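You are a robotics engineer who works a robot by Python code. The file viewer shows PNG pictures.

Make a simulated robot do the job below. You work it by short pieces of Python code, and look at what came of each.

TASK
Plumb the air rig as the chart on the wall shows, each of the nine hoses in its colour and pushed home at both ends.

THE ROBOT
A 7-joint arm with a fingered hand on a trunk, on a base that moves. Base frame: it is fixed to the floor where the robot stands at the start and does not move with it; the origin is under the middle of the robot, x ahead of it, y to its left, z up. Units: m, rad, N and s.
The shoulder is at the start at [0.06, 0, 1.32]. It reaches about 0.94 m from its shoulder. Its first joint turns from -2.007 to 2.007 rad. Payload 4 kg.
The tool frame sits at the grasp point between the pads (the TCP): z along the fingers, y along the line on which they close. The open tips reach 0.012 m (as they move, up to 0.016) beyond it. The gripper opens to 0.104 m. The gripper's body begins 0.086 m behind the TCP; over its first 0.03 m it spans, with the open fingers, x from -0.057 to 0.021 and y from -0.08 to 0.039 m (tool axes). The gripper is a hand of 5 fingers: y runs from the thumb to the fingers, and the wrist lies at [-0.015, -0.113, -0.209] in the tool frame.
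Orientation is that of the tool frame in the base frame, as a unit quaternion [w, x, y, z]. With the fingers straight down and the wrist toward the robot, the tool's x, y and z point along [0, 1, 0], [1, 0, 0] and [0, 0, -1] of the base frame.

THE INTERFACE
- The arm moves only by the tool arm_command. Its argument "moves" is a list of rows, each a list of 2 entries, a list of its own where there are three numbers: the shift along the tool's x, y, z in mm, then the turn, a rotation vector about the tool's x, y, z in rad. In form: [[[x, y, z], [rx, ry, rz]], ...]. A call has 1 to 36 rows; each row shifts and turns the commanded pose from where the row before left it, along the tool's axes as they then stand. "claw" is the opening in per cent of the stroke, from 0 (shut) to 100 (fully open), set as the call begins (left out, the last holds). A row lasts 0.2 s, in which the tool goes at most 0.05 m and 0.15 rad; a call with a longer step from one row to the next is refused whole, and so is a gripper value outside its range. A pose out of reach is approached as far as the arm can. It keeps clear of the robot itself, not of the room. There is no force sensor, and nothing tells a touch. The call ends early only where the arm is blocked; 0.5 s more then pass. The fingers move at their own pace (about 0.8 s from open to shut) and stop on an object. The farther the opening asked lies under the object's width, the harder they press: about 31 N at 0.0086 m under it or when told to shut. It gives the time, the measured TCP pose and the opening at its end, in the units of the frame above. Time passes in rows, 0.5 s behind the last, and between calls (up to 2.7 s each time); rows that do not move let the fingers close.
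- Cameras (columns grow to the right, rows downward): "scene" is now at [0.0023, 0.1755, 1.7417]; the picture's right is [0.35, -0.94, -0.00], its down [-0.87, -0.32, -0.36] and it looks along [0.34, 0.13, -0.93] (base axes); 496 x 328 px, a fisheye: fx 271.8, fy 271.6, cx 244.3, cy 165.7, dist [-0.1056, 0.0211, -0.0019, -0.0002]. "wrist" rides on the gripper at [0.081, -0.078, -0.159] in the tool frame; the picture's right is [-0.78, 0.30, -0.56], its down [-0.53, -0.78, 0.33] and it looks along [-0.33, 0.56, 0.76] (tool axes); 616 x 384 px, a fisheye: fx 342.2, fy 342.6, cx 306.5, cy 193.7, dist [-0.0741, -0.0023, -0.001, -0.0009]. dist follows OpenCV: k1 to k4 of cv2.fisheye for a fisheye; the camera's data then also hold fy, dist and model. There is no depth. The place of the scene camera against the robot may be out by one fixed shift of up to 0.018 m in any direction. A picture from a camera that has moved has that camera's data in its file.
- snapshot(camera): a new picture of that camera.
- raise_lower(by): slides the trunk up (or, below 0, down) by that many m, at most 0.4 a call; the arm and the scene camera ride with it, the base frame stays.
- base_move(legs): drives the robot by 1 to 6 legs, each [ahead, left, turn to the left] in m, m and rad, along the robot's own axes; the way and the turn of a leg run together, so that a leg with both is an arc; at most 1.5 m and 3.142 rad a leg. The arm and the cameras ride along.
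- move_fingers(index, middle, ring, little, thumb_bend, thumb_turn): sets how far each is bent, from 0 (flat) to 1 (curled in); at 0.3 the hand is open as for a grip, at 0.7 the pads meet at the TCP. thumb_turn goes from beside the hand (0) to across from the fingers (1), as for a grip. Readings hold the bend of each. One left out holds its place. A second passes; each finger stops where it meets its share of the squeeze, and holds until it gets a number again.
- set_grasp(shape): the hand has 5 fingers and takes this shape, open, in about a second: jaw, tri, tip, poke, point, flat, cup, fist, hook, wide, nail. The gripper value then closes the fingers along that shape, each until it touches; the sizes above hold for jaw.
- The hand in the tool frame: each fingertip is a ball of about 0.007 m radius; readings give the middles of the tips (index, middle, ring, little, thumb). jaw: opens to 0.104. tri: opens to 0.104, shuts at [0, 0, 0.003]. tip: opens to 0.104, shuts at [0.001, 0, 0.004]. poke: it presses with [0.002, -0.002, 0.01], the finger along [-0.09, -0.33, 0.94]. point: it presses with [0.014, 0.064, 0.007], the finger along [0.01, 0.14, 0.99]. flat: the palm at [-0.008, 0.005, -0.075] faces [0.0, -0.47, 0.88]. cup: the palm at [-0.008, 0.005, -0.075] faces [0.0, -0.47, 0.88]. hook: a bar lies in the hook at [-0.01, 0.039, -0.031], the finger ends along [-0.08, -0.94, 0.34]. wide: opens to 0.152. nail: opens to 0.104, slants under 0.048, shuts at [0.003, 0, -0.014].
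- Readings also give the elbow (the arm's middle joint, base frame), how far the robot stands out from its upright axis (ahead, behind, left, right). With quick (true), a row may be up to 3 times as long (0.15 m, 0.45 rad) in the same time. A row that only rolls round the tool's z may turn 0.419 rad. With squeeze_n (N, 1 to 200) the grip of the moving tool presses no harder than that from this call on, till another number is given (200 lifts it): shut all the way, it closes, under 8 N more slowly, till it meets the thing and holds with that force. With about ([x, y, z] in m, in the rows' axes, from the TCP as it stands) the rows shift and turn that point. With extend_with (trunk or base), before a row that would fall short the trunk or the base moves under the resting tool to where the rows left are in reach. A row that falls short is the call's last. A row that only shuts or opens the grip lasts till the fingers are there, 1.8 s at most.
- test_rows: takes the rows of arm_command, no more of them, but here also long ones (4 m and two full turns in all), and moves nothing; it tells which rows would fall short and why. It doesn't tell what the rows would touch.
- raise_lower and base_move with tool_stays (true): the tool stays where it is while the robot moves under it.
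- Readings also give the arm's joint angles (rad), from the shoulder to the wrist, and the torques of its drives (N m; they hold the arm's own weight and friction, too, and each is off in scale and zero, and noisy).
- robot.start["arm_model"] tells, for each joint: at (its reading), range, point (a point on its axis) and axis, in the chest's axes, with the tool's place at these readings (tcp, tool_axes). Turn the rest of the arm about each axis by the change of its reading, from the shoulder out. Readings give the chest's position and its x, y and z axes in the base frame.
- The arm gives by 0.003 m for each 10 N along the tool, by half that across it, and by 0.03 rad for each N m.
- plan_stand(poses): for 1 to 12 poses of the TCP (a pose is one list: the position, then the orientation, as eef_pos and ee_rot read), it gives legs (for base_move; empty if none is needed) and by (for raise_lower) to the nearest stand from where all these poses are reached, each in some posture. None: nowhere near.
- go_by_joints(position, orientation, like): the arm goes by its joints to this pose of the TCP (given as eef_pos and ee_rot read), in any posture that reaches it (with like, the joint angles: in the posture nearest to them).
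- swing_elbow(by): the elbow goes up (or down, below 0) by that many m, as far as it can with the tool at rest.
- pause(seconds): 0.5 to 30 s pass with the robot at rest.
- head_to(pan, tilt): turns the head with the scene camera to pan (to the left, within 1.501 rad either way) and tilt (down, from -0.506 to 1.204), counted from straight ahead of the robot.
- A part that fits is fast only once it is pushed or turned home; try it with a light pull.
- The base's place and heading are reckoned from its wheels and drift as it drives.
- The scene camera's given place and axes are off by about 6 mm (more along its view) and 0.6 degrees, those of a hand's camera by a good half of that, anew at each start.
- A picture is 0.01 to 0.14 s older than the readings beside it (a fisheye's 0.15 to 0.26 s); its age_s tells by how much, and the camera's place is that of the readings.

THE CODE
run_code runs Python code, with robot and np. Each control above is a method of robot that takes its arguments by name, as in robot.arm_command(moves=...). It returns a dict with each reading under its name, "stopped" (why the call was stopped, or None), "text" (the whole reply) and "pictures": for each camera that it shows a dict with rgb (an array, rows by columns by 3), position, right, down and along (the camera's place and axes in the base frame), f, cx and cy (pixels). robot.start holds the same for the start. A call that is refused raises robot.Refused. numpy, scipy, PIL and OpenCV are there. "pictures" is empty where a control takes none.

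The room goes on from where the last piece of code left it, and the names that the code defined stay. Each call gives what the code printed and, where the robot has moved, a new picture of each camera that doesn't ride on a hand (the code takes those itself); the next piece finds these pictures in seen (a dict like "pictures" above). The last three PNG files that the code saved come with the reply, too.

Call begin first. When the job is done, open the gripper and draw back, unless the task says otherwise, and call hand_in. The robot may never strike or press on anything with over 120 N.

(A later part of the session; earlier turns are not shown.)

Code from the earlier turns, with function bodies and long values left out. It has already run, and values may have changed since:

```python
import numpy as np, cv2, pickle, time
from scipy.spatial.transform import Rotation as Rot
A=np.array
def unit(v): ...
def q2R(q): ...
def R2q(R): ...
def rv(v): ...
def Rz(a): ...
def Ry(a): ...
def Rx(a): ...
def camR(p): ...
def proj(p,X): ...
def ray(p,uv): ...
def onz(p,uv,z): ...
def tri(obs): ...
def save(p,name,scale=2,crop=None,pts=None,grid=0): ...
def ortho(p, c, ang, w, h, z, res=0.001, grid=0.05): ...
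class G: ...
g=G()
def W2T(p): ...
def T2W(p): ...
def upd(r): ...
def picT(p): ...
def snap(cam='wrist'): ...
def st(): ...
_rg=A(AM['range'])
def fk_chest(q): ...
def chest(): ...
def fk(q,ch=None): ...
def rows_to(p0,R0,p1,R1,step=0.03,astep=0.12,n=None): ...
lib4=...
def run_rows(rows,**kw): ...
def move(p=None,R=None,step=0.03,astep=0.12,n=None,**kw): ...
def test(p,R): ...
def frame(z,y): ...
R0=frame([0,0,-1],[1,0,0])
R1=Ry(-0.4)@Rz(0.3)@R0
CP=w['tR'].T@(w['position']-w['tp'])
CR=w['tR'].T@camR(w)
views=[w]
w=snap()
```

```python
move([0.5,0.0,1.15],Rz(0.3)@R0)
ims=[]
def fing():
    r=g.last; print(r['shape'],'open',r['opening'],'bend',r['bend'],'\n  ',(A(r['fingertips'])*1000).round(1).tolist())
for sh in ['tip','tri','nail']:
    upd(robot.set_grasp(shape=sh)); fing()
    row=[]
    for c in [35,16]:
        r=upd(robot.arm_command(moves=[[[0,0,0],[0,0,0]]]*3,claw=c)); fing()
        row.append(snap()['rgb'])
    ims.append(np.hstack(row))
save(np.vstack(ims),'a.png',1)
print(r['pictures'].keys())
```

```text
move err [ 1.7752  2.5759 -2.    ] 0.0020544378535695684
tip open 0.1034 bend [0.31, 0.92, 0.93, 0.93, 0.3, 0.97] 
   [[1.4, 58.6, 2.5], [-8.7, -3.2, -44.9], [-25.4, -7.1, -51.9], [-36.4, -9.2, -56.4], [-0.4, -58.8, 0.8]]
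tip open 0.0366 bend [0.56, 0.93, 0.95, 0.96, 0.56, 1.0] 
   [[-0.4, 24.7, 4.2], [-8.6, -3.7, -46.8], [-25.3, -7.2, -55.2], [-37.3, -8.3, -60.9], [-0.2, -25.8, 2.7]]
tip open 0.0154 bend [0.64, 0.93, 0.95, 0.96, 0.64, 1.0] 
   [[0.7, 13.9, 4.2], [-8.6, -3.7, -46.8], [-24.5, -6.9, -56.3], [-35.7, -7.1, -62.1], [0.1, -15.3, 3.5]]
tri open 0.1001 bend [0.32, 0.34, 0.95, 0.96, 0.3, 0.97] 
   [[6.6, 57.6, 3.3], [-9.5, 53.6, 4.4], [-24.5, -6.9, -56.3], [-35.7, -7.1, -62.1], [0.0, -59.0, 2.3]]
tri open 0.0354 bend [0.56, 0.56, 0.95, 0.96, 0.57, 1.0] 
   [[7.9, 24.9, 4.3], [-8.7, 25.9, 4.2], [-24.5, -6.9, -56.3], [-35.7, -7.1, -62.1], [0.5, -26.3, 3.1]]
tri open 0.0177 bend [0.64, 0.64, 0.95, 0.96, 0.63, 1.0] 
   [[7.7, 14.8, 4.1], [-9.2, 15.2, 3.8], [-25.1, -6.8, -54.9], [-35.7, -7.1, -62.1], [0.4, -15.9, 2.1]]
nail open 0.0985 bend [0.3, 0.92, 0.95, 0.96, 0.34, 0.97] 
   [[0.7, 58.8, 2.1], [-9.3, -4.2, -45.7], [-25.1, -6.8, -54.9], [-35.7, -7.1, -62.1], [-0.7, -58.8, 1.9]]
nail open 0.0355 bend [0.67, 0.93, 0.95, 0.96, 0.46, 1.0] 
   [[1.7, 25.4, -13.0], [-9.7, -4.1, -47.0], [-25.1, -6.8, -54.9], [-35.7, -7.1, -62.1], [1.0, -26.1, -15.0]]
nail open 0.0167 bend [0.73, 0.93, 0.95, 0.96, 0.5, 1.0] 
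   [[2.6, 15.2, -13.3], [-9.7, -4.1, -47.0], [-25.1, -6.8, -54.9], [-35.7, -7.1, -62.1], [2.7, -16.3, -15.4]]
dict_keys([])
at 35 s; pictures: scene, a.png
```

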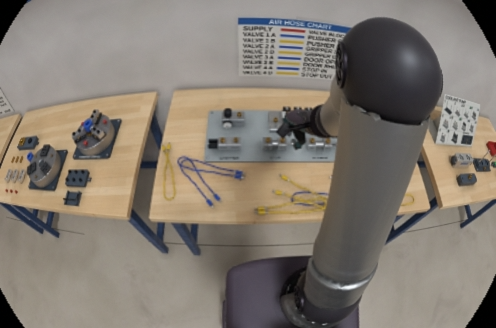

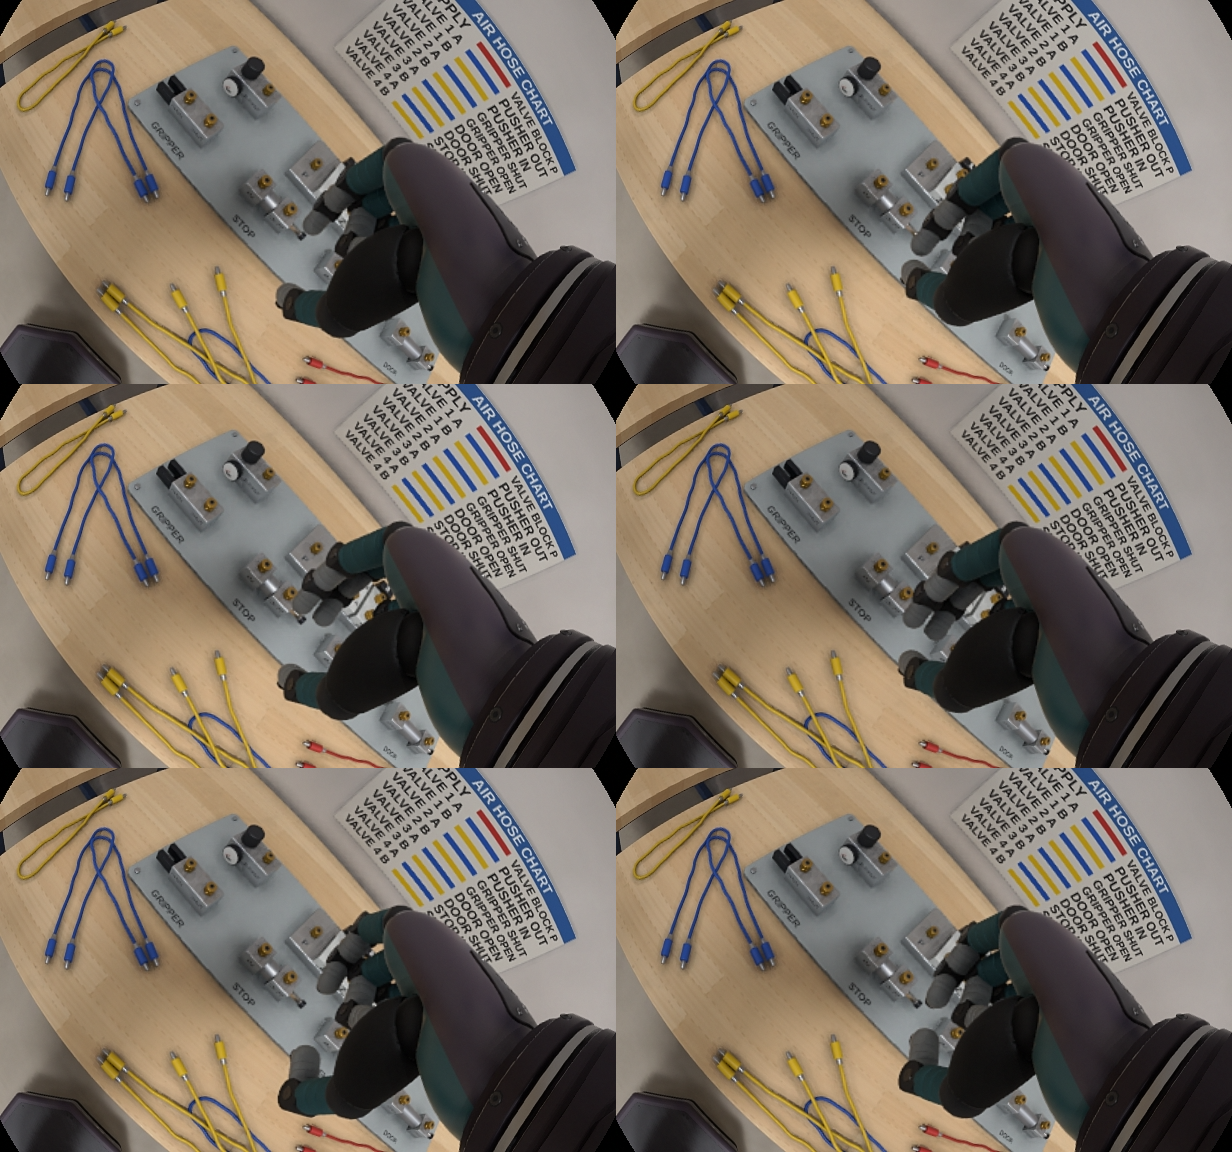

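```python
upd(robot.set_grasp(shape='tri'))
upd(robot.arm_command(moves=[[[0,0,0],[0,0,0]]]*3,claw=16))
s=snap('scene'); print(s['position'],s['along'])
Ra=frame([0.3,1,0.0],[1,0,0])
print(Ra)
for P in [[0.3,0.2,1.45],[0.35,0.2,1.5]]:
    print(test(P,Ra))
```

```text
[0.0264 0.1538 1.7564] [ 0.5396 -0.0058 -0.8419]
[[-0.      0.9578  0.2873]
 [ 0.     -0.2873  0.9578]
 [ 1.      0.      0.    ]]
would fall short: row 1 (row 1: joint 4 at its end (1 is at the shoulder); short by 0.08 m and 0.332 rad; the last pose is in reach with the trunk moved by -0.55 m; with extend_with the robot looks for a place from which the rows are in reach)
fingertips at the last pose, as now bent (base frame): [[0.158, 0.337, 1.456], [0.158, 0.337, 1.439], [0.153, 0.274, 1.423], [0.154, 0.267, 1.412], [0.128, 0.327, 1.448]]
every row is in reach
fingertips at the last pose, as now bent (base frame): [[0.2, 0.363, 1.506], [0.2, 0.363, 1.489], [0.195, 0.301, 1.473], [0.196, 0.294, 1.462], [0.171, 0.354, 1.498]]
at 39 s; pictures: scene
```

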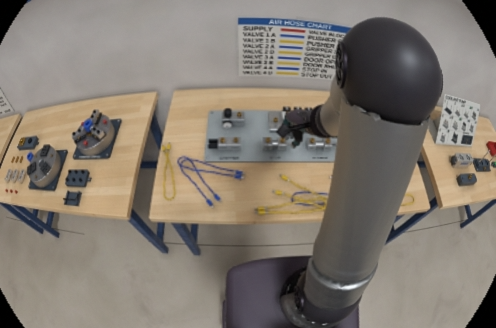

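```python
move([0.35,0.2,1.5],Ra,step=0.04); st()
hv=[]
s=snap('scene'); hv.append(s)
def crop_at(s,X,w=70,h=60,scale=5,pts=None,name=None):
    u,v=proj(s,X); return save(s,name,scale,(u-w,v-h,u+w,v+h),pts)
crop_at(s,g.p+g.R@A([0,0,-0.06]),130,100,5,name='a.png')
# look along tool y
d=unit(g.p-s['position'])
Rb=frame(np.cross(d,[0,0,1])*-1,d); print(Rb); print(test(g.p,Rb))
Rc=frame(np.cross(d,[0,0,1])*-1,-d); print(Rc); print(test(g.p,Rc))
```

```text
t 44.5 p [0.3491 0.1987 1.5007] x [-0.001 -0.     1.   ] y [ 0.956 -0.292  0.001] z [0.292 0.956 0.001] open 0.016 
 q [ 1.267  1.21   2.471  2.536 -2.089  0.878  2.976] tq [-0.24, -10.28, 3.46, -7.16, -1.03, -0.12, -0.01] elbow [ 0.1559 -0.3118  1.4435]
[[ 0.6077  0.7815 -0.1416]
 [ 0.0869  0.1118  0.9899]
 [ 0.7894 -0.6138 -0.    ]]
every row is in reach
fingertips at the last pose, as now bent (base frame): [[0.197, 0.37, 1.496], [0.189, 0.363, 1.482], [0.207, 0.3, 1.483], [0.206, 0.29, 1.475], [0.175, 0.349, 1.508]]
[[-0.6077 -0.7815 -0.1416]
 [-0.0869 -0.1118  0.9899]
 [-0.7894  0.6138 -0.    ]]
would fall short: row 1 (row 1: the arm would meet the robot's body; short by 0.0 m and 1.868 rad; another posture of the arm reaches the last pose; with extend_with the robot looks for a place from which the rows are in reach)
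fingertips at the last pose, as now bent (base frame): [[0.171, 0.347, 1.5], [0.179, 0.354, 1.515], [0.238, 0.327, 1.514], [0.249, 0.327, 1.522], [0.194, 0.366, 1.488]]
at 44 s; pictures: scene, a.png
```

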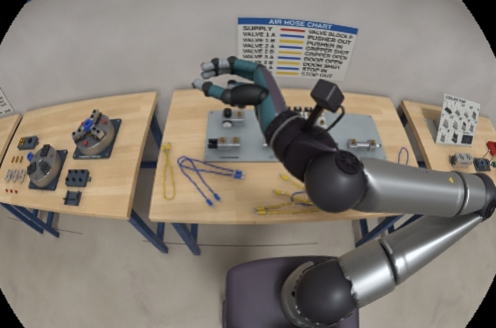

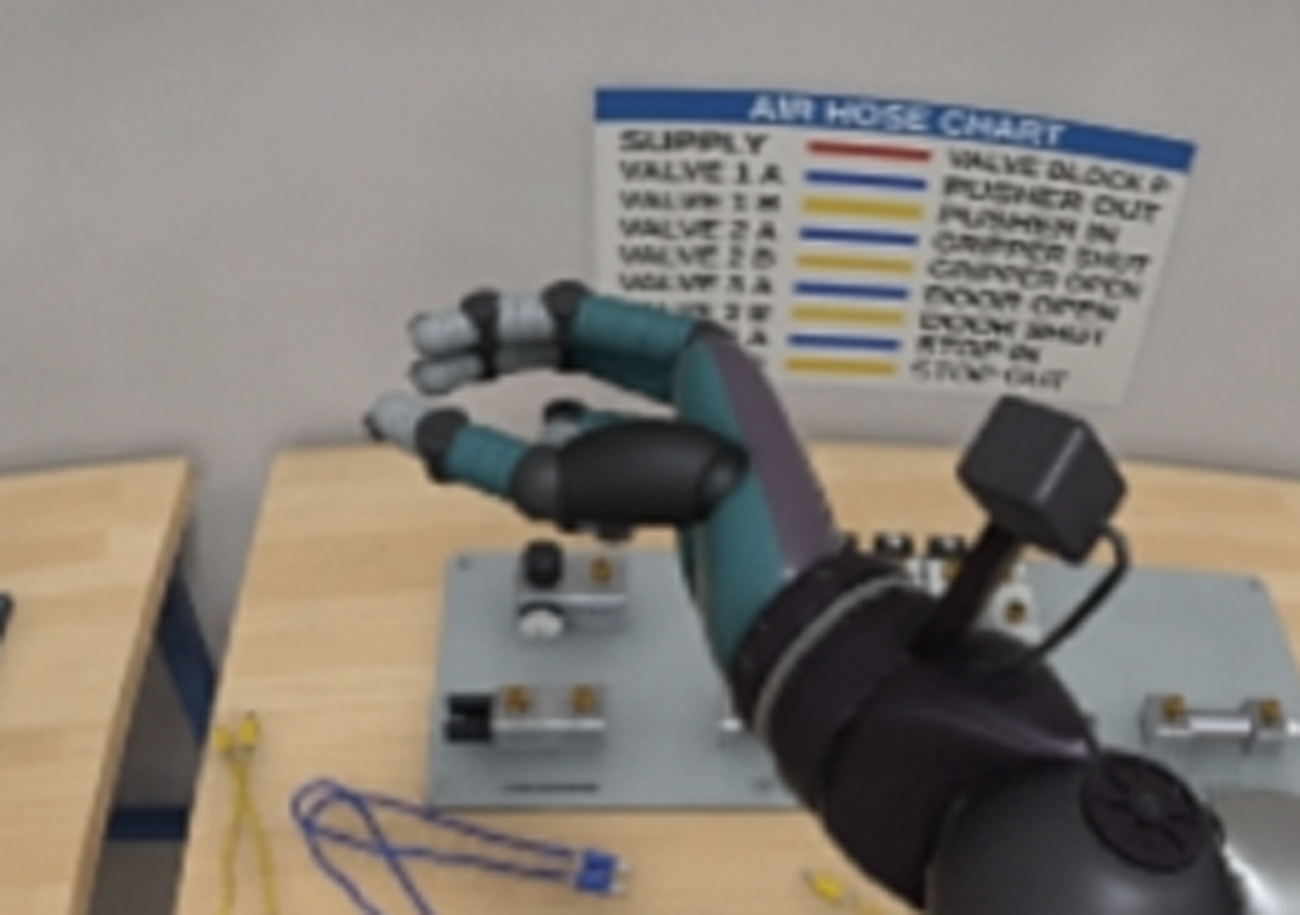

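```python
move([0.35,0.2,1.5],Rb,step=0.04); st()
def toolview(s,y=0.0,res=0.0004):
    xs=np.arange(0.14,-0.1,-res); zs=np.arange(0.04,-0.28,-res)
    Z,X=np.meshgrid(zs,xs); P=np.stack([X,np.full_like(X,y),Z],-1).reshape(-1,3)@s['tR'].T+s['tp']
    uv=proj(s,P).reshape(X.shape+(2,)).astype(np.float32)
    im=cv2.remap(s['rgb'],uv[...,0],uv[...,1],cv2.INTER_CUBIC)
    for x in np.arange(-0.1,0.14,0.02):
        for z in np.arange(-0.28,0.04,0.02):
            cv2.circle(im,(int((0.04-z)/res),int((0.14-x)/res)),3 if abs(x)+abs(z)<1e-6 else 1,(255,0,0),-1)
    return im
s=snap('scene'); hv.append(s); i1=toolview(s)
upd(robot.set_grasp(shape='tip'))
upd(robot.arm_command(moves=[[[0,0,0],[0,0,0]]]*3,claw=16))
s=snap('scene'); hv.append(s); i2=toolview(s)
save(np.hstack([i1,i2]),'a.png',1)
```

```text
t 46.5 p [0.3495 0.2008 1.4983] x [0.607 0.088 0.79 ] y [ 0.782  0.114 -0.613] z [-0.144  0.99   0.   ] open 0.016 
 q [ 1.087  1.435  2.428  2.182 -1.075  0.958  2.306] tq [0.1, -12.93, 5.17, -5.37, -0.22, -1.16, -0.06] elbow [ 0.2152 -0.3093  1.3695]
at 50 s; pictures: scene, a.png
```

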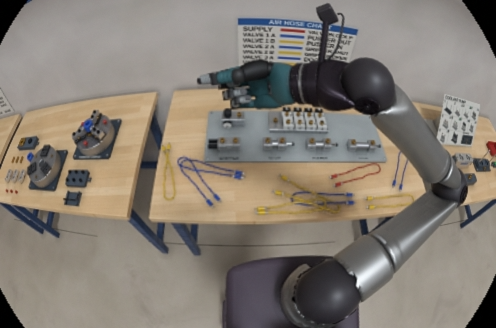

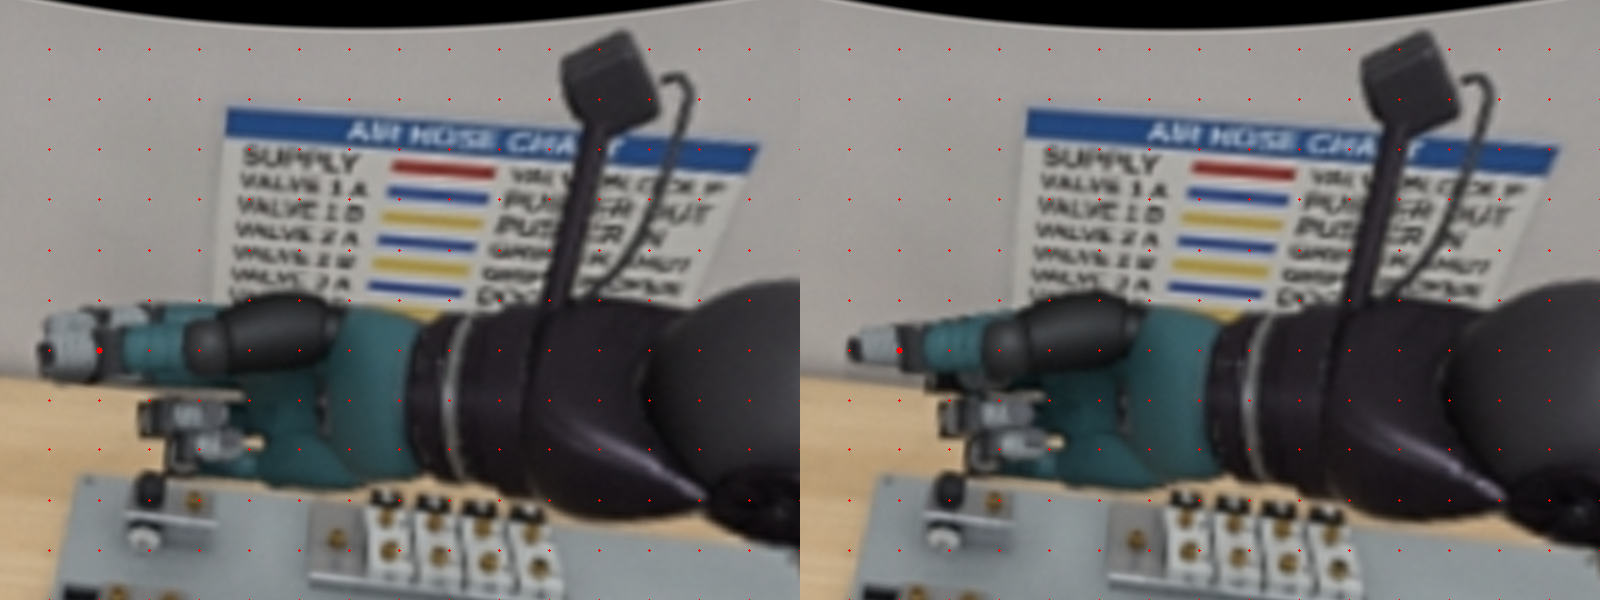

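```python
lib5=r'''
def ik(p,R,q0,ch=None,it=100,wn=0.0):
    ch=ch or chest(); q=A(q0,float).copy(); lo=_rg[:,0]+0.03; hi=_rg[:,1]-0.03; mid=(lo+hi)/2; half=(hi-lo)/2
    for i in range(it):
        pp,RR,P,Ax=fk(q,ch)
        e=np.r_[p-pp,0.3*Rot.from_matrix(R@RR.T).as_rotvec()]
        J=np.vstack([np.cross(Ax,pp-P).T,0.3*Ax.T])
        Ji=J.T@np.linalg.inv(J@J.T+1e-4*np.eye(6))
        dq=Ji@e
        if wn and i<it-15:
            u=(q-mid)/half; dq+=(np.eye(7)-Ji@J)@(-wn*u**5)
        elif np.linalg.norm(e)<1e-5: break
        m=np.abs(dq).max()
        if m>0.3: dq*=0.3/m
        q=np.clip(q+dq,lo,hi)
    pp,RR,P,Ax=fk(q,ch)
    return q,np.linalg.norm(np.r_[p-pp,0.3*Rot.from_matrix(R@RR.T).as_rotvec()])
def goj(p,R,like=None):
    kw={} if like is None else dict(like=[float(x) for x in like])
    return upd(robot.go_by_joints(position=[float(x) for x in T2W(p)],orientation=R2q(Rz(g.ang)@R),**kw))
def lookR(c,target,roll):
    d=unit(A(target,float)-c); r=unit(np.cross(d,[0,0,1.])) if abs(d[2])<0.999 else A([0,-1.,0]); C=np.stack([r,np.cross(d,r),d],1)@Rz(roll)
    R=C@CR.T; return A(c)-R@CP,R
'''
open('lib.py','a').write(lib5); exec(lib5)
CP=A([0.0815,-0.079,-0.159])
for roll in np.arange(-3,3.2,0.5):
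    p,R=lookR(A([0.45,0.3,1.15]),[0,0,1.0],roll)
    q,e=ik(p,R,g.q,wn=0.2); print(round(roll,1),p,q,round(e,4))
```

```text
-3.0 [0.2844 0.198  1.1318] [-0.168   1.065   0.4848  1.5246 -0.1232  1.6801  1.0421] 0.0
-2.5 [0.2774 0.2121 1.1245] [-0.3363  0.9454  0.3616  1.586  -0.1068  1.6211  1.473 ] 0.0
-2.0 [0.2749 0.2227 1.1109] [-0.6865  0.8991  0.0268  1.5828  0.002   1.6274  1.8117] 0.0
-1.5 [0.2776 0.2269 1.0943] [-1.0627  1.0115 -0.3754  1.5157  0.1575  1.7202  2.0944] 0.0
-1.0 [0.2848 0.224  1.0787] [-1.2777  1.2302 -0.6533  1.4004  0.2904  1.882   2.3912] 0.0
-0.5 [0.2947 0.2145 1.068 ] [ 1.9248 -0.2842  2.5356  1.6891  0.132   1.766   2.8644] 0.3614
0.0 [0.3049 0.2008 1.0648] [ 1.8951 -0.2842  2.5356  1.6738  0.076   1.8052  2.972 ] 0.4218
0.5 [0.3129 0.1862 1.0699] [-0.6994  1.5066  0.1083  1.0037 -0.0332  1.9771 -1.9316] 0.1033
1.0 [0.3167 0.1743 1.0821] [-0.547   1.5485  0.2123  0.9784 -0.008   1.9771 -1.3304] 0.1079
1.5 [0.3155 0.1681 1.0982] [-0.3848  1.509   0.3168  1.0637 -0.0043  1.9771 -0.7454] 0.0718
2.0 [0.3095 0.169  1.1145] [-0.2561  1.4085  0.3835  1.1977 -0.0161  1.9771 -0.2201] 0.016
2.5 [0.3001 0.1768 1.1269] [-0.168   1.2793  0.4443  1.3366 -0.0544  1.8681  0.2803] 0.0
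3.0 [0.2897 0.1897 1.1324] [-0.1414  1.1407  0.4869  1.4661 -0.103   1.7365  0.7713] 0.0
at 50 s; pictures: none, as the robot has not moved
```

```python
p,R=lookR(A([0.45,0.3,1.15]),[0,0,1.0],-3.0)
q,e=ik(p,R,g.q,wn=0.2)
move([0.45,0.2,1.3],Rz(0.3)@R0,step=0.04); st()
goj(p,R,q); st()
w=snap(); save(w['rgb'][::-1,::-1],'a.png',2)
wb=w
for z in [0.8,0.9,1.0,1.1,1.2]:
    print(z,[((A([615,383])-proj(w,[x,0,z]))*2).round().tolist() for x in [-0.1,0,0.1,0.2]])
```

```text
t 53.8 p [0.4485 0.2007 1.2977] x [-0.292  0.956  0.007] y [0.957 0.292 0.002] z [-0.     0.007 -1.   ] open 0.0159 
 q [ 0.672  1.079  1.916  2.026 -1.578  1.368  1.199] tq [0.71, -12.99, 6.69, -4.47, -0.59, -0.23, 0.06] elbow [ 0.2967 -0.1944  1.488 ]
t 57.3 p [0.285  0.1989 1.1319] x [ 0.029  0.85  -0.526] y [-0.061 -0.524 -0.85 ] z [-0.998  0.057  0.037] open 0.0159 
 q [-0.154  1.061  0.503  1.536 -0.133  1.677  1.049] tq [0.79, -18.97, 2.9, -2.91, 0.32, 1.15, -0.02] elbow [0.3608 0.044  1.4914]
0.8 [[691.0, 533.0], [644.0, 583.0], [585.0, 644.0], [512.0, 714.0]]
0.9 [[682.0, 445.0], [630.0, 489.0], [564.0, 543.0], [479.0, 611.0]]
1.0 [[670.0, 347.0], [615.0, 378.0], [541.0, 421.0], [443.0, 477.0]]
1.1 [[658.0, 241.0], [598.0, 257.0], [518.0, 281.0], [409.0, 315.0]]
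1.2 [[643.0, 135.0], [581.0, 134.0], [497.0, 136.0], [383.0, 144.0]]
at 57 s; pictures: scene, a.png
```

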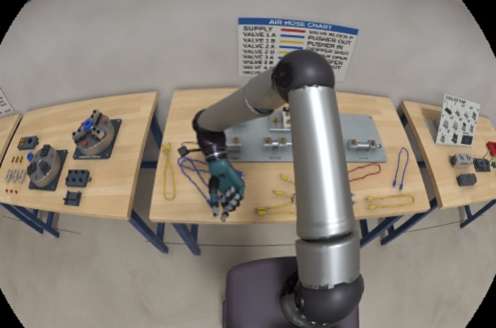

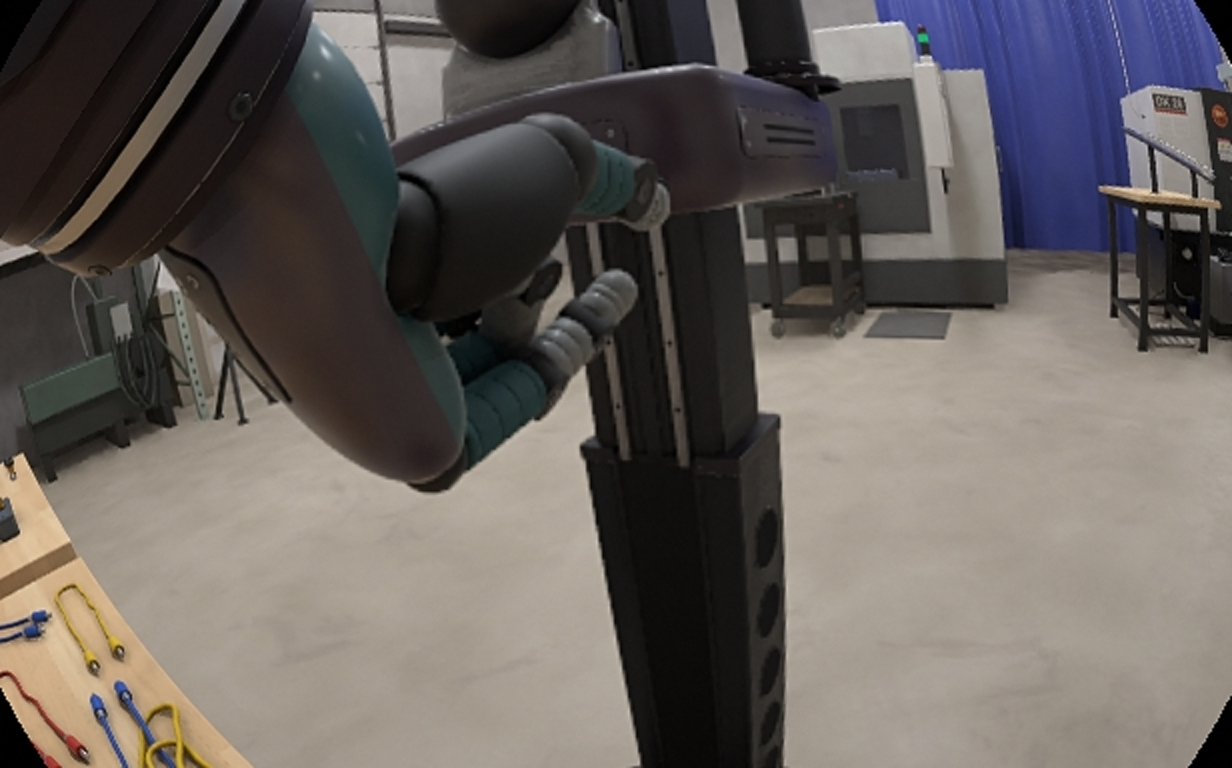

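```python
goj([0.45,0.0,1.15],Rz(0.3)@R0,robot.start['joint angles']); st()
upd(robot.base_move(legs=[[0.2,-0.1,0.01]])); print(g.last['robot x, y, heading']); st()
upd(robot.raise_lower(by=-0.12)); st(); print(chest())
upd(robot.head_to(pan=-0.25,tilt=1.0))
```

```text
t 60.5 p [ 0.4496 -0.0001  1.1511] x [-0.296  0.955 -0.003] y [ 0.955  0.296 -0.003] z [-0.002 -0.004 -1.   ] open 0.0164 
 q [ 0.017  0.295 -0.15   2.279 -1.492 -0.314  1.121] tq [0.72, -11.08, 0.11, -5.54, 0.2, -0.44, 0.02] elbow [ 0.1598 -0.0026  1.654 ]
[0.2231, 0.0214, 0.565]
t 62.6 p [ 0.6496 -0.0965  1.1495] x [-0.308  0.951 -0.   ] y [ 0.951  0.308 -0.006] z [-0.006 -0.002 -1.   ] open 0.0164 
 q [ 0.019  0.295 -0.15   2.279 -1.496 -0.314  1.126] tq [0.26, -10.66, -0.16, -5.09, 0.22, -0.38, 0.02] elbow [ 0.3604 -0.1022  1.6546]
t 64.6 p [ 0.649  -0.0963  1.0309] x [-0.308  0.951 -0.003] y [ 0.951  0.308 -0.003] z [-0.002 -0.004 -1.   ] open 0.0164 
 q [ 0.021  0.291 -0.148  2.279 -1.503 -0.314  1.131] tq [0.38, -10.05, -0.38, -5.57, 0.32, -0.35, -0.04] elbow [ 0.3623 -0.1021  1.5321]
(array([ 0.2001, -0.0995,  1.1986]), array([[ 1.    , -0.0009,  0.0008],
       [ 0.0009,  1.    ,  0.0005],
       [-0.0009, -0.0006,  1.    ]]))
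at 66 s; pictures: scene
```

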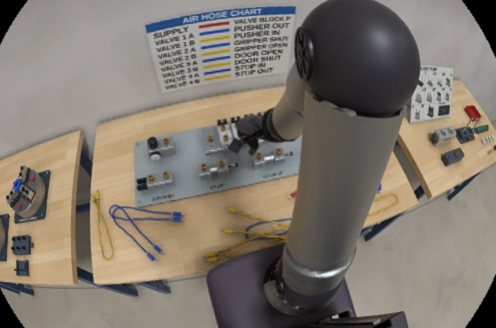

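```python
def settle(): upd(robot.pause(seconds=0.5))
sv=[]
plan=[(0.78,-0.45,0.96,0.0,0),(0.78,-0.42,0.96,-0.9,0),(0.85,-0.28,0.96,-0.9,0.2),(0.85,-0.28,0.96,0.0,0),(0.8,-0.22,0.96,0.9,0.0),(0.85,-0.12,0.96,0.6,-0.2),(0.85,-0.12,0.96,-0.4,0.3),
(0.80,-0.1,0.96,-1.2,0),(0.8,0.02,0.96,-0.3,0),(0.8,0.02,0.96,0.9,0),(0.82,0.17,0.98,0.9,0),(0.8,0.15,0.98,0.0,0.2),(0.75,0.12,0.98,-0.8,0),(0.7,-0.1,1.1,0.0,0),(0.7,-0.3,1.1,0.4,0.2)]
for x,y,z,yaw,t in plan:
    R=Rz(yaw)@Ry(t)@R0
    tx=test([x,y,z],R)
    if not tx.startswith('every'): print((x,y,z,yaw),tx[:150]); continue
    move([x,y,z],R,step=0.04,astep=0.14); settle(); w=snap(); sv.append(w)
    print(w['tR'].T@(w['position']-w['tp']), (fk(g.q)[0]-g.p)*1000)
def sheet(ims,cols,name,scale=1):
    ims=[i['rgb'] if isinstance(i,dict) else i for i in ims]
    h=max(i.shape[0] for i in ims); w_=max(i.shape[1] for i in ims)
    ims=[np.pad(i,((0,h-i.shape[0]),(0,w_-i.shape[1]),(0,0))) for i in ims]
    while len(ims)%cols: ims.append(np.zeros_like(ims[0]))
    save(np.vstack([np.hstack(ims[i:i+cols]) for i in range(0,len(ims),cols)]),name,scale)
sheet(sv[:9],3,'a.png'); sheet(sv[9:],3,'b.png')
```

```text
move err [-0.1248  4.6367 -4.5   ] 0.007245518207582266
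[ 0.0808 -0.0804 -0.1594] [-1.6202 -1.6041  0.7244]
move err [ 1.0154 -3.3144  4.    ] 0.006569346367573517
[ 0.0822 -0.0785 -0.1584] [-0.8632  0.6766 -0.1847]
(0.85, -0.28, 0.96, -0.9) would fall short: row 1 (row 1: joint 7 at its end (1 is at the shoulder); short by 0.033 m and 0.035 rad; another posture of the arm reaches the last
[ 0.082  -0.0785 -0.1586] [-1.4407 -0.0381  1.0743]
move err [-2.7878  0.7085  1.1   ] 0.005924702162333088
[ 0.0793 -0.077  -0.1586] [ 1.1015 -0.0881  0.4793]
[ 0.0803 -0.0793 -0.1584] [-0.8861 -0.6065  0.5704]
[ 0.081  -0.0776 -0.159 ] [-1.101  -0.4933  0.1482]
(0.8, -0.1, 0.96, -1.2) would fall short: row 1 (row 1: joint 7 at its end (1 is at the shoulder); short by 0.04 m and 0.663 rad; another posture of the arm reaches the last 
[ 0.0814 -0.08   -0.1593] [-1.5905 -0.2851  1.2918]
move err [3.7994 1.3509 1.5   ] 0.007942051062718294
[ 0.0806 -0.0781 -0.1588] [-0.7323 -0.8756 -0.1722]
move err [ 1.6237 -3.7919  0.2   ] 0.0034241263363593657
[ 0.0822 -0.0778 -0.1584] [-1.4527  0.4357  1.3651]
move err [-0.3823  2.7298  1.6   ] 0.004254088248952238
[ 0.0813 -0.0798 -0.158 ] [-1.2436 -0.3567  1.042 ]
(0.75, 0.12, 0.98, -0.8) would fall short: row 1 (row 1: joint 7 at its end (1 is at the shoulder); short by 0.048 m and 0.663 rad; another posture of the arm reaches the last
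move err [ 1.0923 -1.4861 -4.3   ] 0.006688710288239872
[ 0.0815 -0.079  -0.1578] [-0.9984 -0.1202  1.5761]
move err [1.5792 2.2314 4.5   ] 0.004439057970786317
[ 0.0826 -0.0774 -0.1572] [-2.1785 -0.2849 -1.6325]
at 96 s; pictures: scene, a.png, b.png
```

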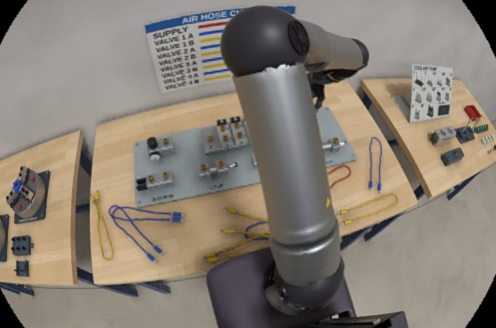

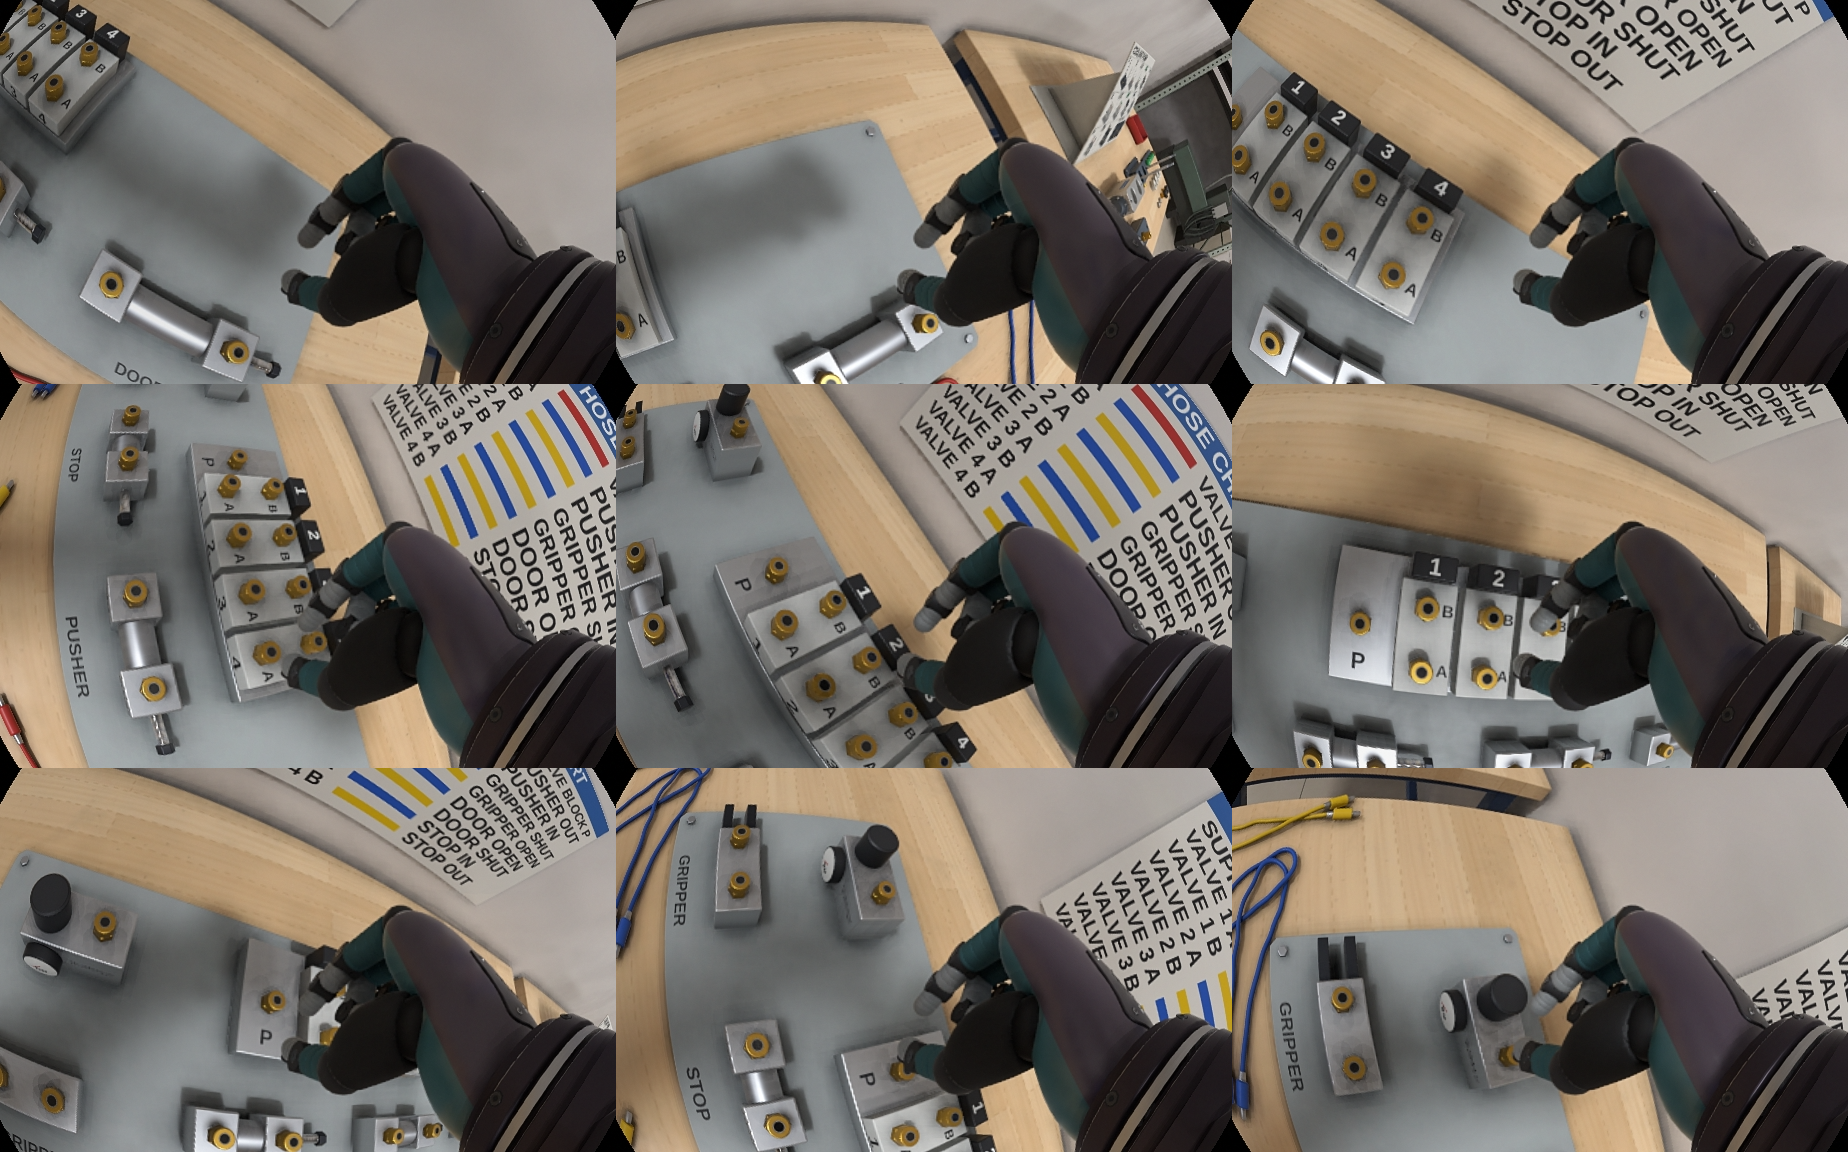

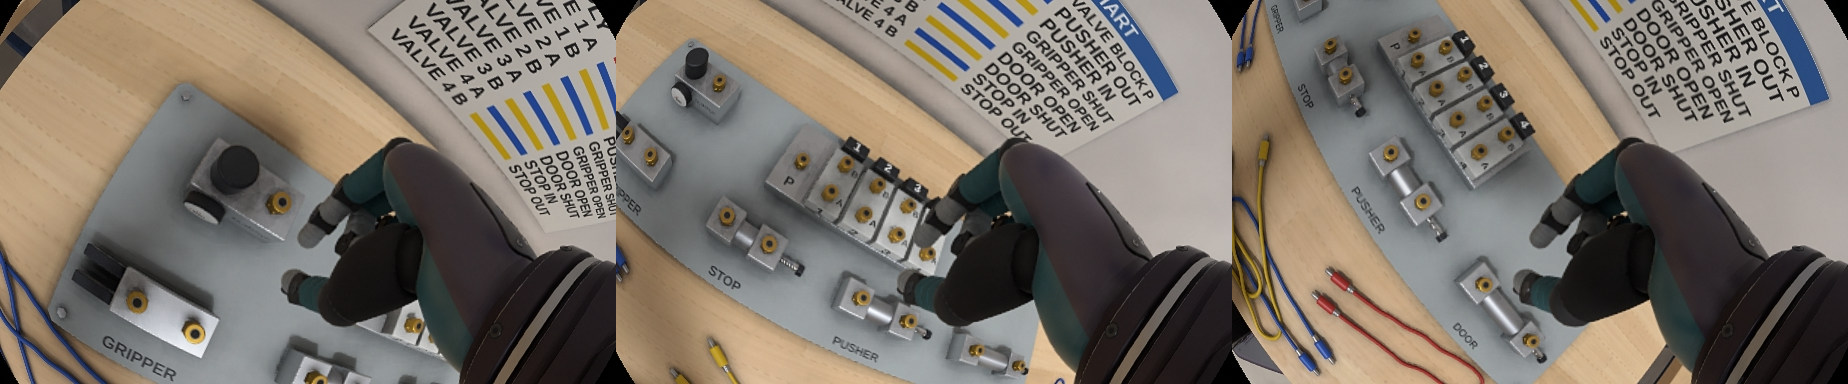

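```python
lib6=r'''
from scipy import ndimage as ndi
def holes(w,S=4):
    im=cv2.resize(w['rgb'],None,fx=S,fy=S,interpolation=cv2.INTER_CUBIC).astype(np.float32)
    r,gg,b=im[...,0],im[...,1],im[...,2]
    sat=(r-b)/(r+b+20)
    m=(sat>0.27)
    filled=ndi.binary_fill_holes(m); h=filled&~m
    lab,n=ndi.label(h); out=[]
    for i,sl in enumerate(ndi.find_objects(lab)):
        mm=lab[sl]==i+1; a=mm.sum()/S/S
        if a<4 or a>400: continue
        if r[sl][mm].mean()>95: continue
        yy,xx=np.nonzero(mm); cx=xx.mean()+sl[1].start; cy=yy.mean()+sl[0].start
        # refine on the red channel: half-way level between hole and ring
        rad=np.sqrt(mm.sum()/np.pi); k=int(rad*2.2)+4
        x0,y0=int(cx)-k,int(cy)-k
        if x0<0 or y0<0 or x0+2*k>=im.shape[1] or y0+2*k>=im.shape[0]: continue
        sub=r[y0:y0+2*k+1,x0:x0+2*k+1]; hm=lab[y0:y0+2*k+1,x0:x0+2*k+1]==i+1
        ring=ndi.binary_dilation(hm,iterations=int(1.6*S))&~ndi.binary_dilation(hm,iterations=int(0.7*S))
        lo=np.percentile(sub[hm],25); hi=np.median(sub[ring])
        if hi-lo<25: continue
        m2=(sub<(lo+hi)/2)&ndi.binary_dilation(hm,iterations=int(1.0*S))
        l2,n2=ndi.label(m2)
        if l2[k,k]==0: continue
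        yy,xx=np.nonzero(l2==l2[k,k]); C=np.cov(np.stack([xx,yy]))/S/S
        out.append(((xx.mean()+x0+.5)/S-.5,(yy.mean()+y0+.5)/S-.5,4*np.sqrt(np.linalg.eigvalsh(C)[1])))
    return A(out).reshape(-1,3)
'''
open('lib.py','a').write(lib6); exec(lib6)
for w in sv: w['holes']=holes(w)
sheet([save(w,None,1,pts=w['holes'][:,:2]) for w in sv],3,'a.png')
for w in [sv[10],sv[11],sv[9],sv[0]]:
    print(onz(w,w['holes'][:,:2],0.83))
```

```text
[[ 0.8914  0.1737  0.83  ]
 [ 0.7318  0.2434  0.83  ]
 [ 0.732   0.1831  0.83  ]
 [ 0.8634 -0.0137  0.83  ]
 [ 0.9009 -0.0726  0.83  ]
 [ 0.9013 -0.1321  0.83  ]
 [ 0.846  -0.0726  0.83  ]
 [ 0.8463 -0.1323  0.83  ]
 [ 0.7323  0.0347  0.83  ]
 [ 0.8465 -0.1921  0.83  ]
 [ 0.7324 -0.0324  0.83  ]
 [ 0.8467 -0.2519  0.83  ]
 [ 0.7328 -0.1775  0.83  ]
 [ 0.7328 -0.2585  0.83  ]
 [ 0.7328 -0.4022  0.83  ]]
[[ 0.8617  0.0048  0.83  ]
 [ 0.7313  0.0607  0.83  ]
 [ 0.8979 -0.0401  0.83  ]
 [ 0.8436 -0.0401  0.83  ]
 [ 0.8983 -0.099   0.83  ]
 [ 0.7314 -0.0057  0.83  ]
 [ 0.8439 -0.099   0.83  ]
 [ 0.8986 -0.1579  0.83  ]
 [ 0.8441 -0.158   0.83  ]
 [ 0.8991 -0.2169  0.83  ]
 [ 0.8443 -0.2169  0.83  ]
 [ 0.7318 -0.1487  0.83  ]
 [ 0.7319 -0.2287  0.83  ]
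 [ 0.7323 -0.3706  0.83  ]
 [ 0.7326 -0.4872  0.83  ]]
[[0.8761 0.13   0.83  ]
 [0.7124 0.2133 0.83  ]
 [0.7126 0.1501 0.83  ]]
[[ 0.902  -0.1879  0.83  ]
 [ 0.8425 -0.1242  0.83  ]
 [ 0.8429 -0.1879  0.83  ]
 [ 0.7225 -0.3574  0.83  ]
 [ 0.7227 -0.4825  0.83  ]]
at 96 s; pictures: a.png
```

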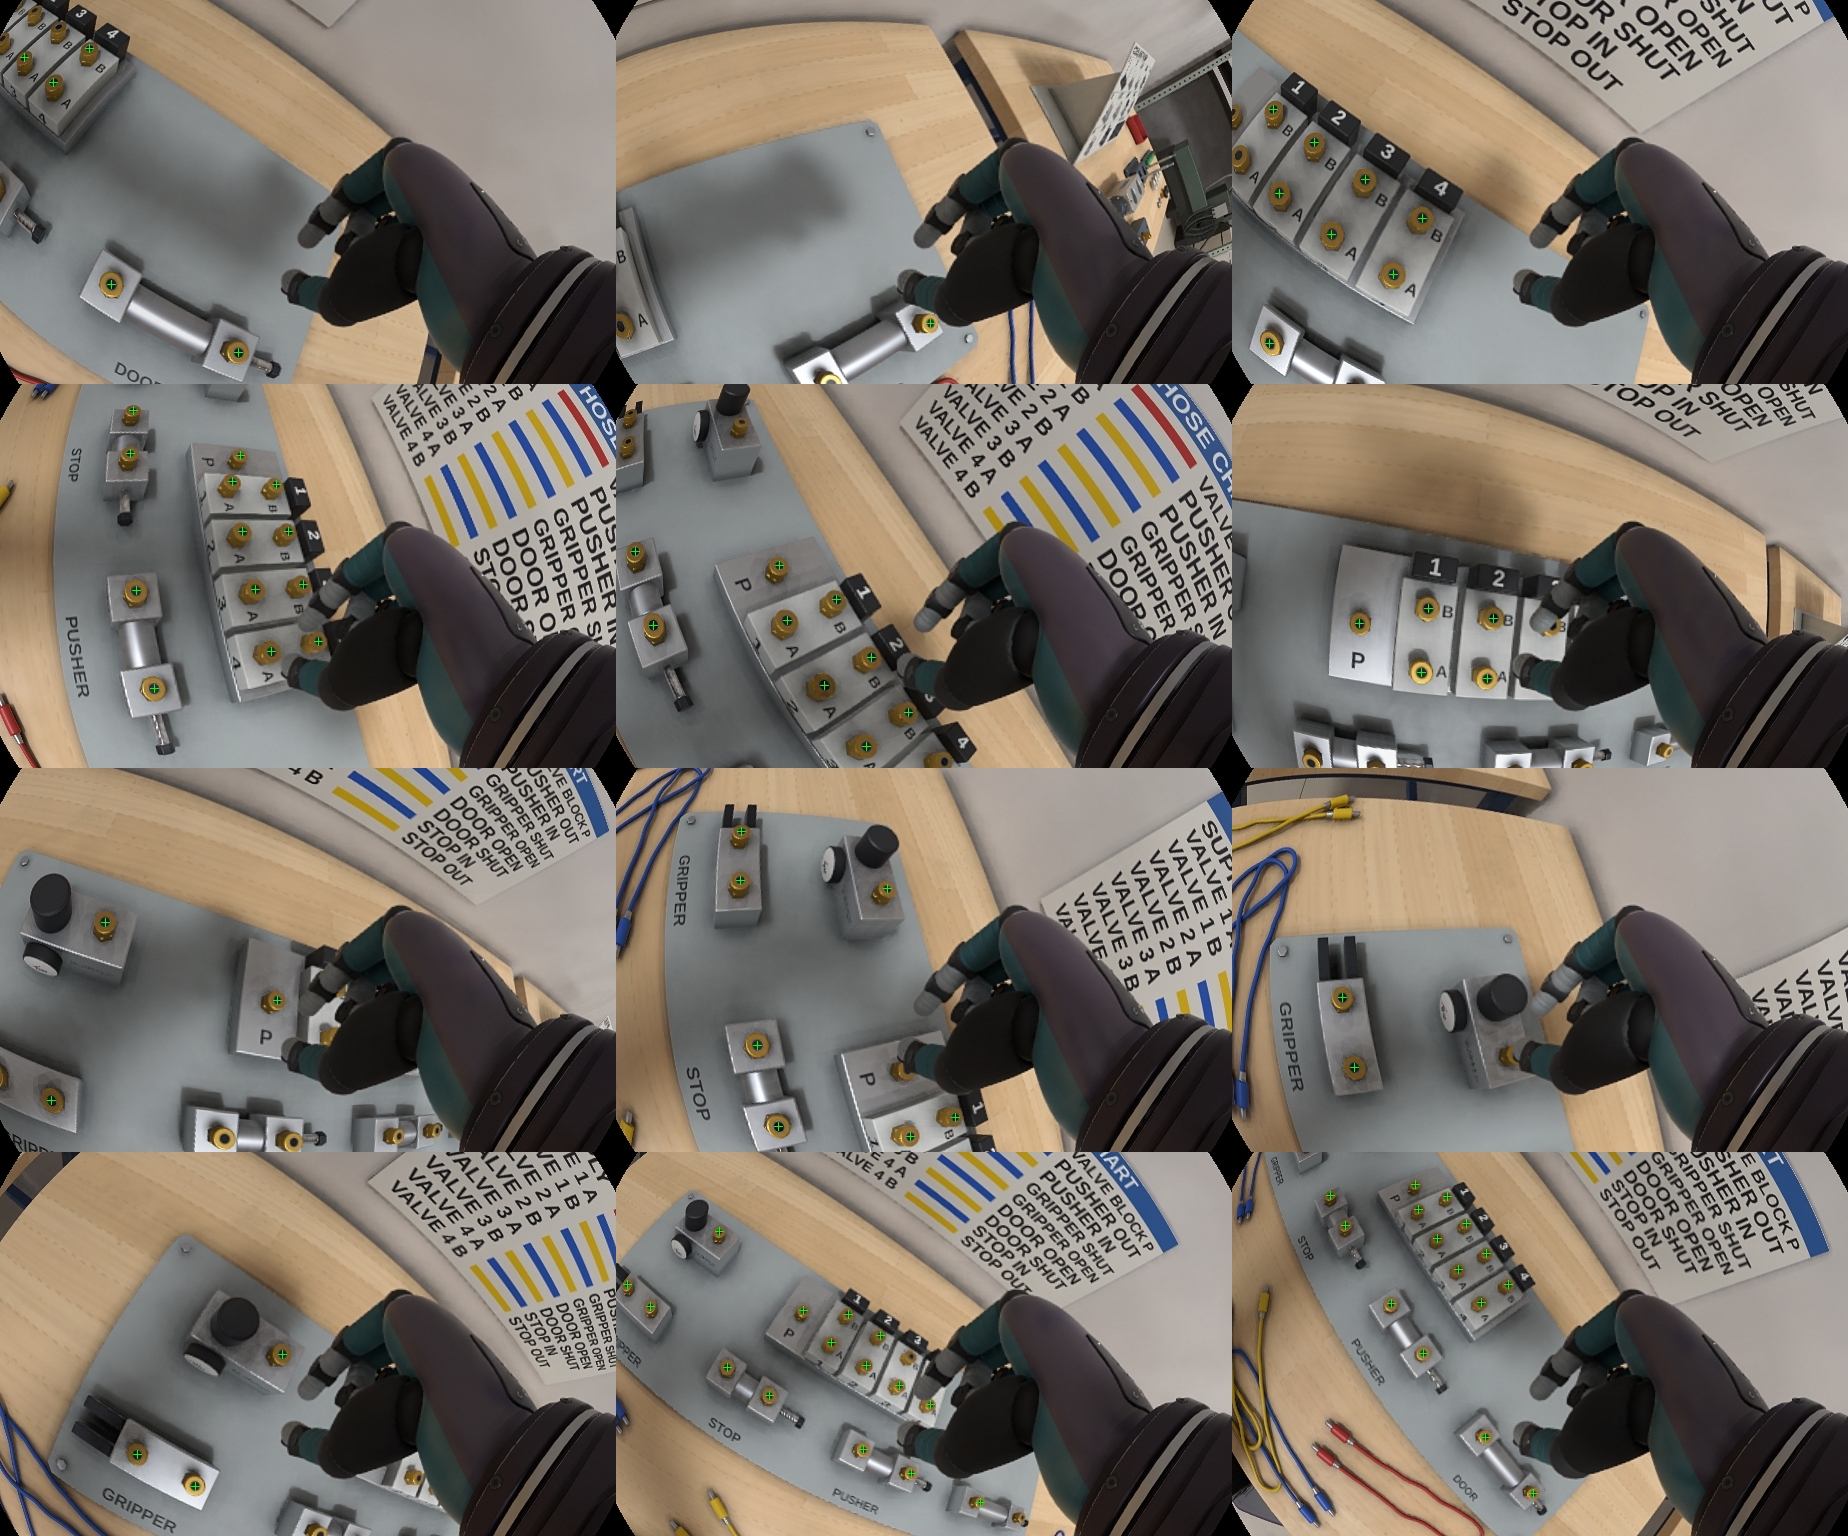

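```python
names=['SUP','P','1A','1B','2A','2B','3A','3B','4A','4B','GO','GS','SI','SO','PI','PO','DO','DS']
a=sv[10]['holes'][:,:2]; b=sv[11]['holes'][:,:2]
ia=dict(zip(['SUP','GO','GS','P','1B','2B','1A','2A','SI','3A','SO','4A','PI','PO','DO'],a))
# fix the order from plane positions
def nearest(w,X,z=0.83):
    P=onz(w,w['holes'][:,:2],z); return w['holes'][np.argmin(np.linalg.norm(P[:,:2]-A(X),axis=1)),:2]
print(onz(sv[10],a,0.83)[:,:2].round(3).tolist()); print(a.round(0).tolist()); print(b.round(0).tolist())
for n,ua,ub in [('P',(187,158),(183,33)),('SI',(111,215),(98,44)),('PO',(294,322),(191,202)),('1A',(215,190),(186,58))]:
    ua=a[np.argmin(np.linalg.norm(a-ua,axis=1))]; ub=b[np.argmin(np.linalg.norm(b-ub,axis=1))]
    print(n,tri([(sv[10],ua),(sv[11],ub)]))
```

```text
[[0.891, 0.174], [0.732, 0.243], [0.732, 0.183], [0.863, -0.014], [0.901, -0.073], [0.901, -0.132], [0.846, -0.073], [0.846, -0.132], [0.732, 0.035], [0.847, -0.192], [0.732, -0.032], [0.847, -0.252], [0.733, -0.177], [0.733, -0.259], [0.733, -0.402]]
[[103.0, 79.0], [11.0, 132.0], [34.0, 154.0], [187.0, 158.0], [232.0, 162.0], [264.0, 183.0], [215.0, 190.0], [250.0, 213.0], [111.0, 215.0], [283.0, 233.0], [153.0, 243.0], [314.0, 252.0], [247.0, 297.0], [295.0, 321.0], [364.0, 350.0]]
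[[183.0, 32.0], [98.0, 43.0], [215.0, 44.0], [186.0, 57.0], [234.0, 71.0], [113.0, 73.0], [205.0, 86.0], [254.0, 101.0], [226.0, 117.0], [276.0, 132.0], [249.0, 150.0], [159.0, 151.0], [191.0, 201.0], [253.0, 285.0], [301.0, 341.0]]
P (array([ 0.8435, -0.0143,  0.8648]), [0.1, 0.1])
SI (array([0.7201, 0.0285, 0.8778]), [0.2, 0.1])
PO (array([ 0.7198, -0.2299,  0.8812]), [0.2, 0.2])
1A (array([ 0.816 , -0.0656,  0.887 ]), [0.0, 0.0])
at 96 s; pictures: none, as the robot has not moved
```

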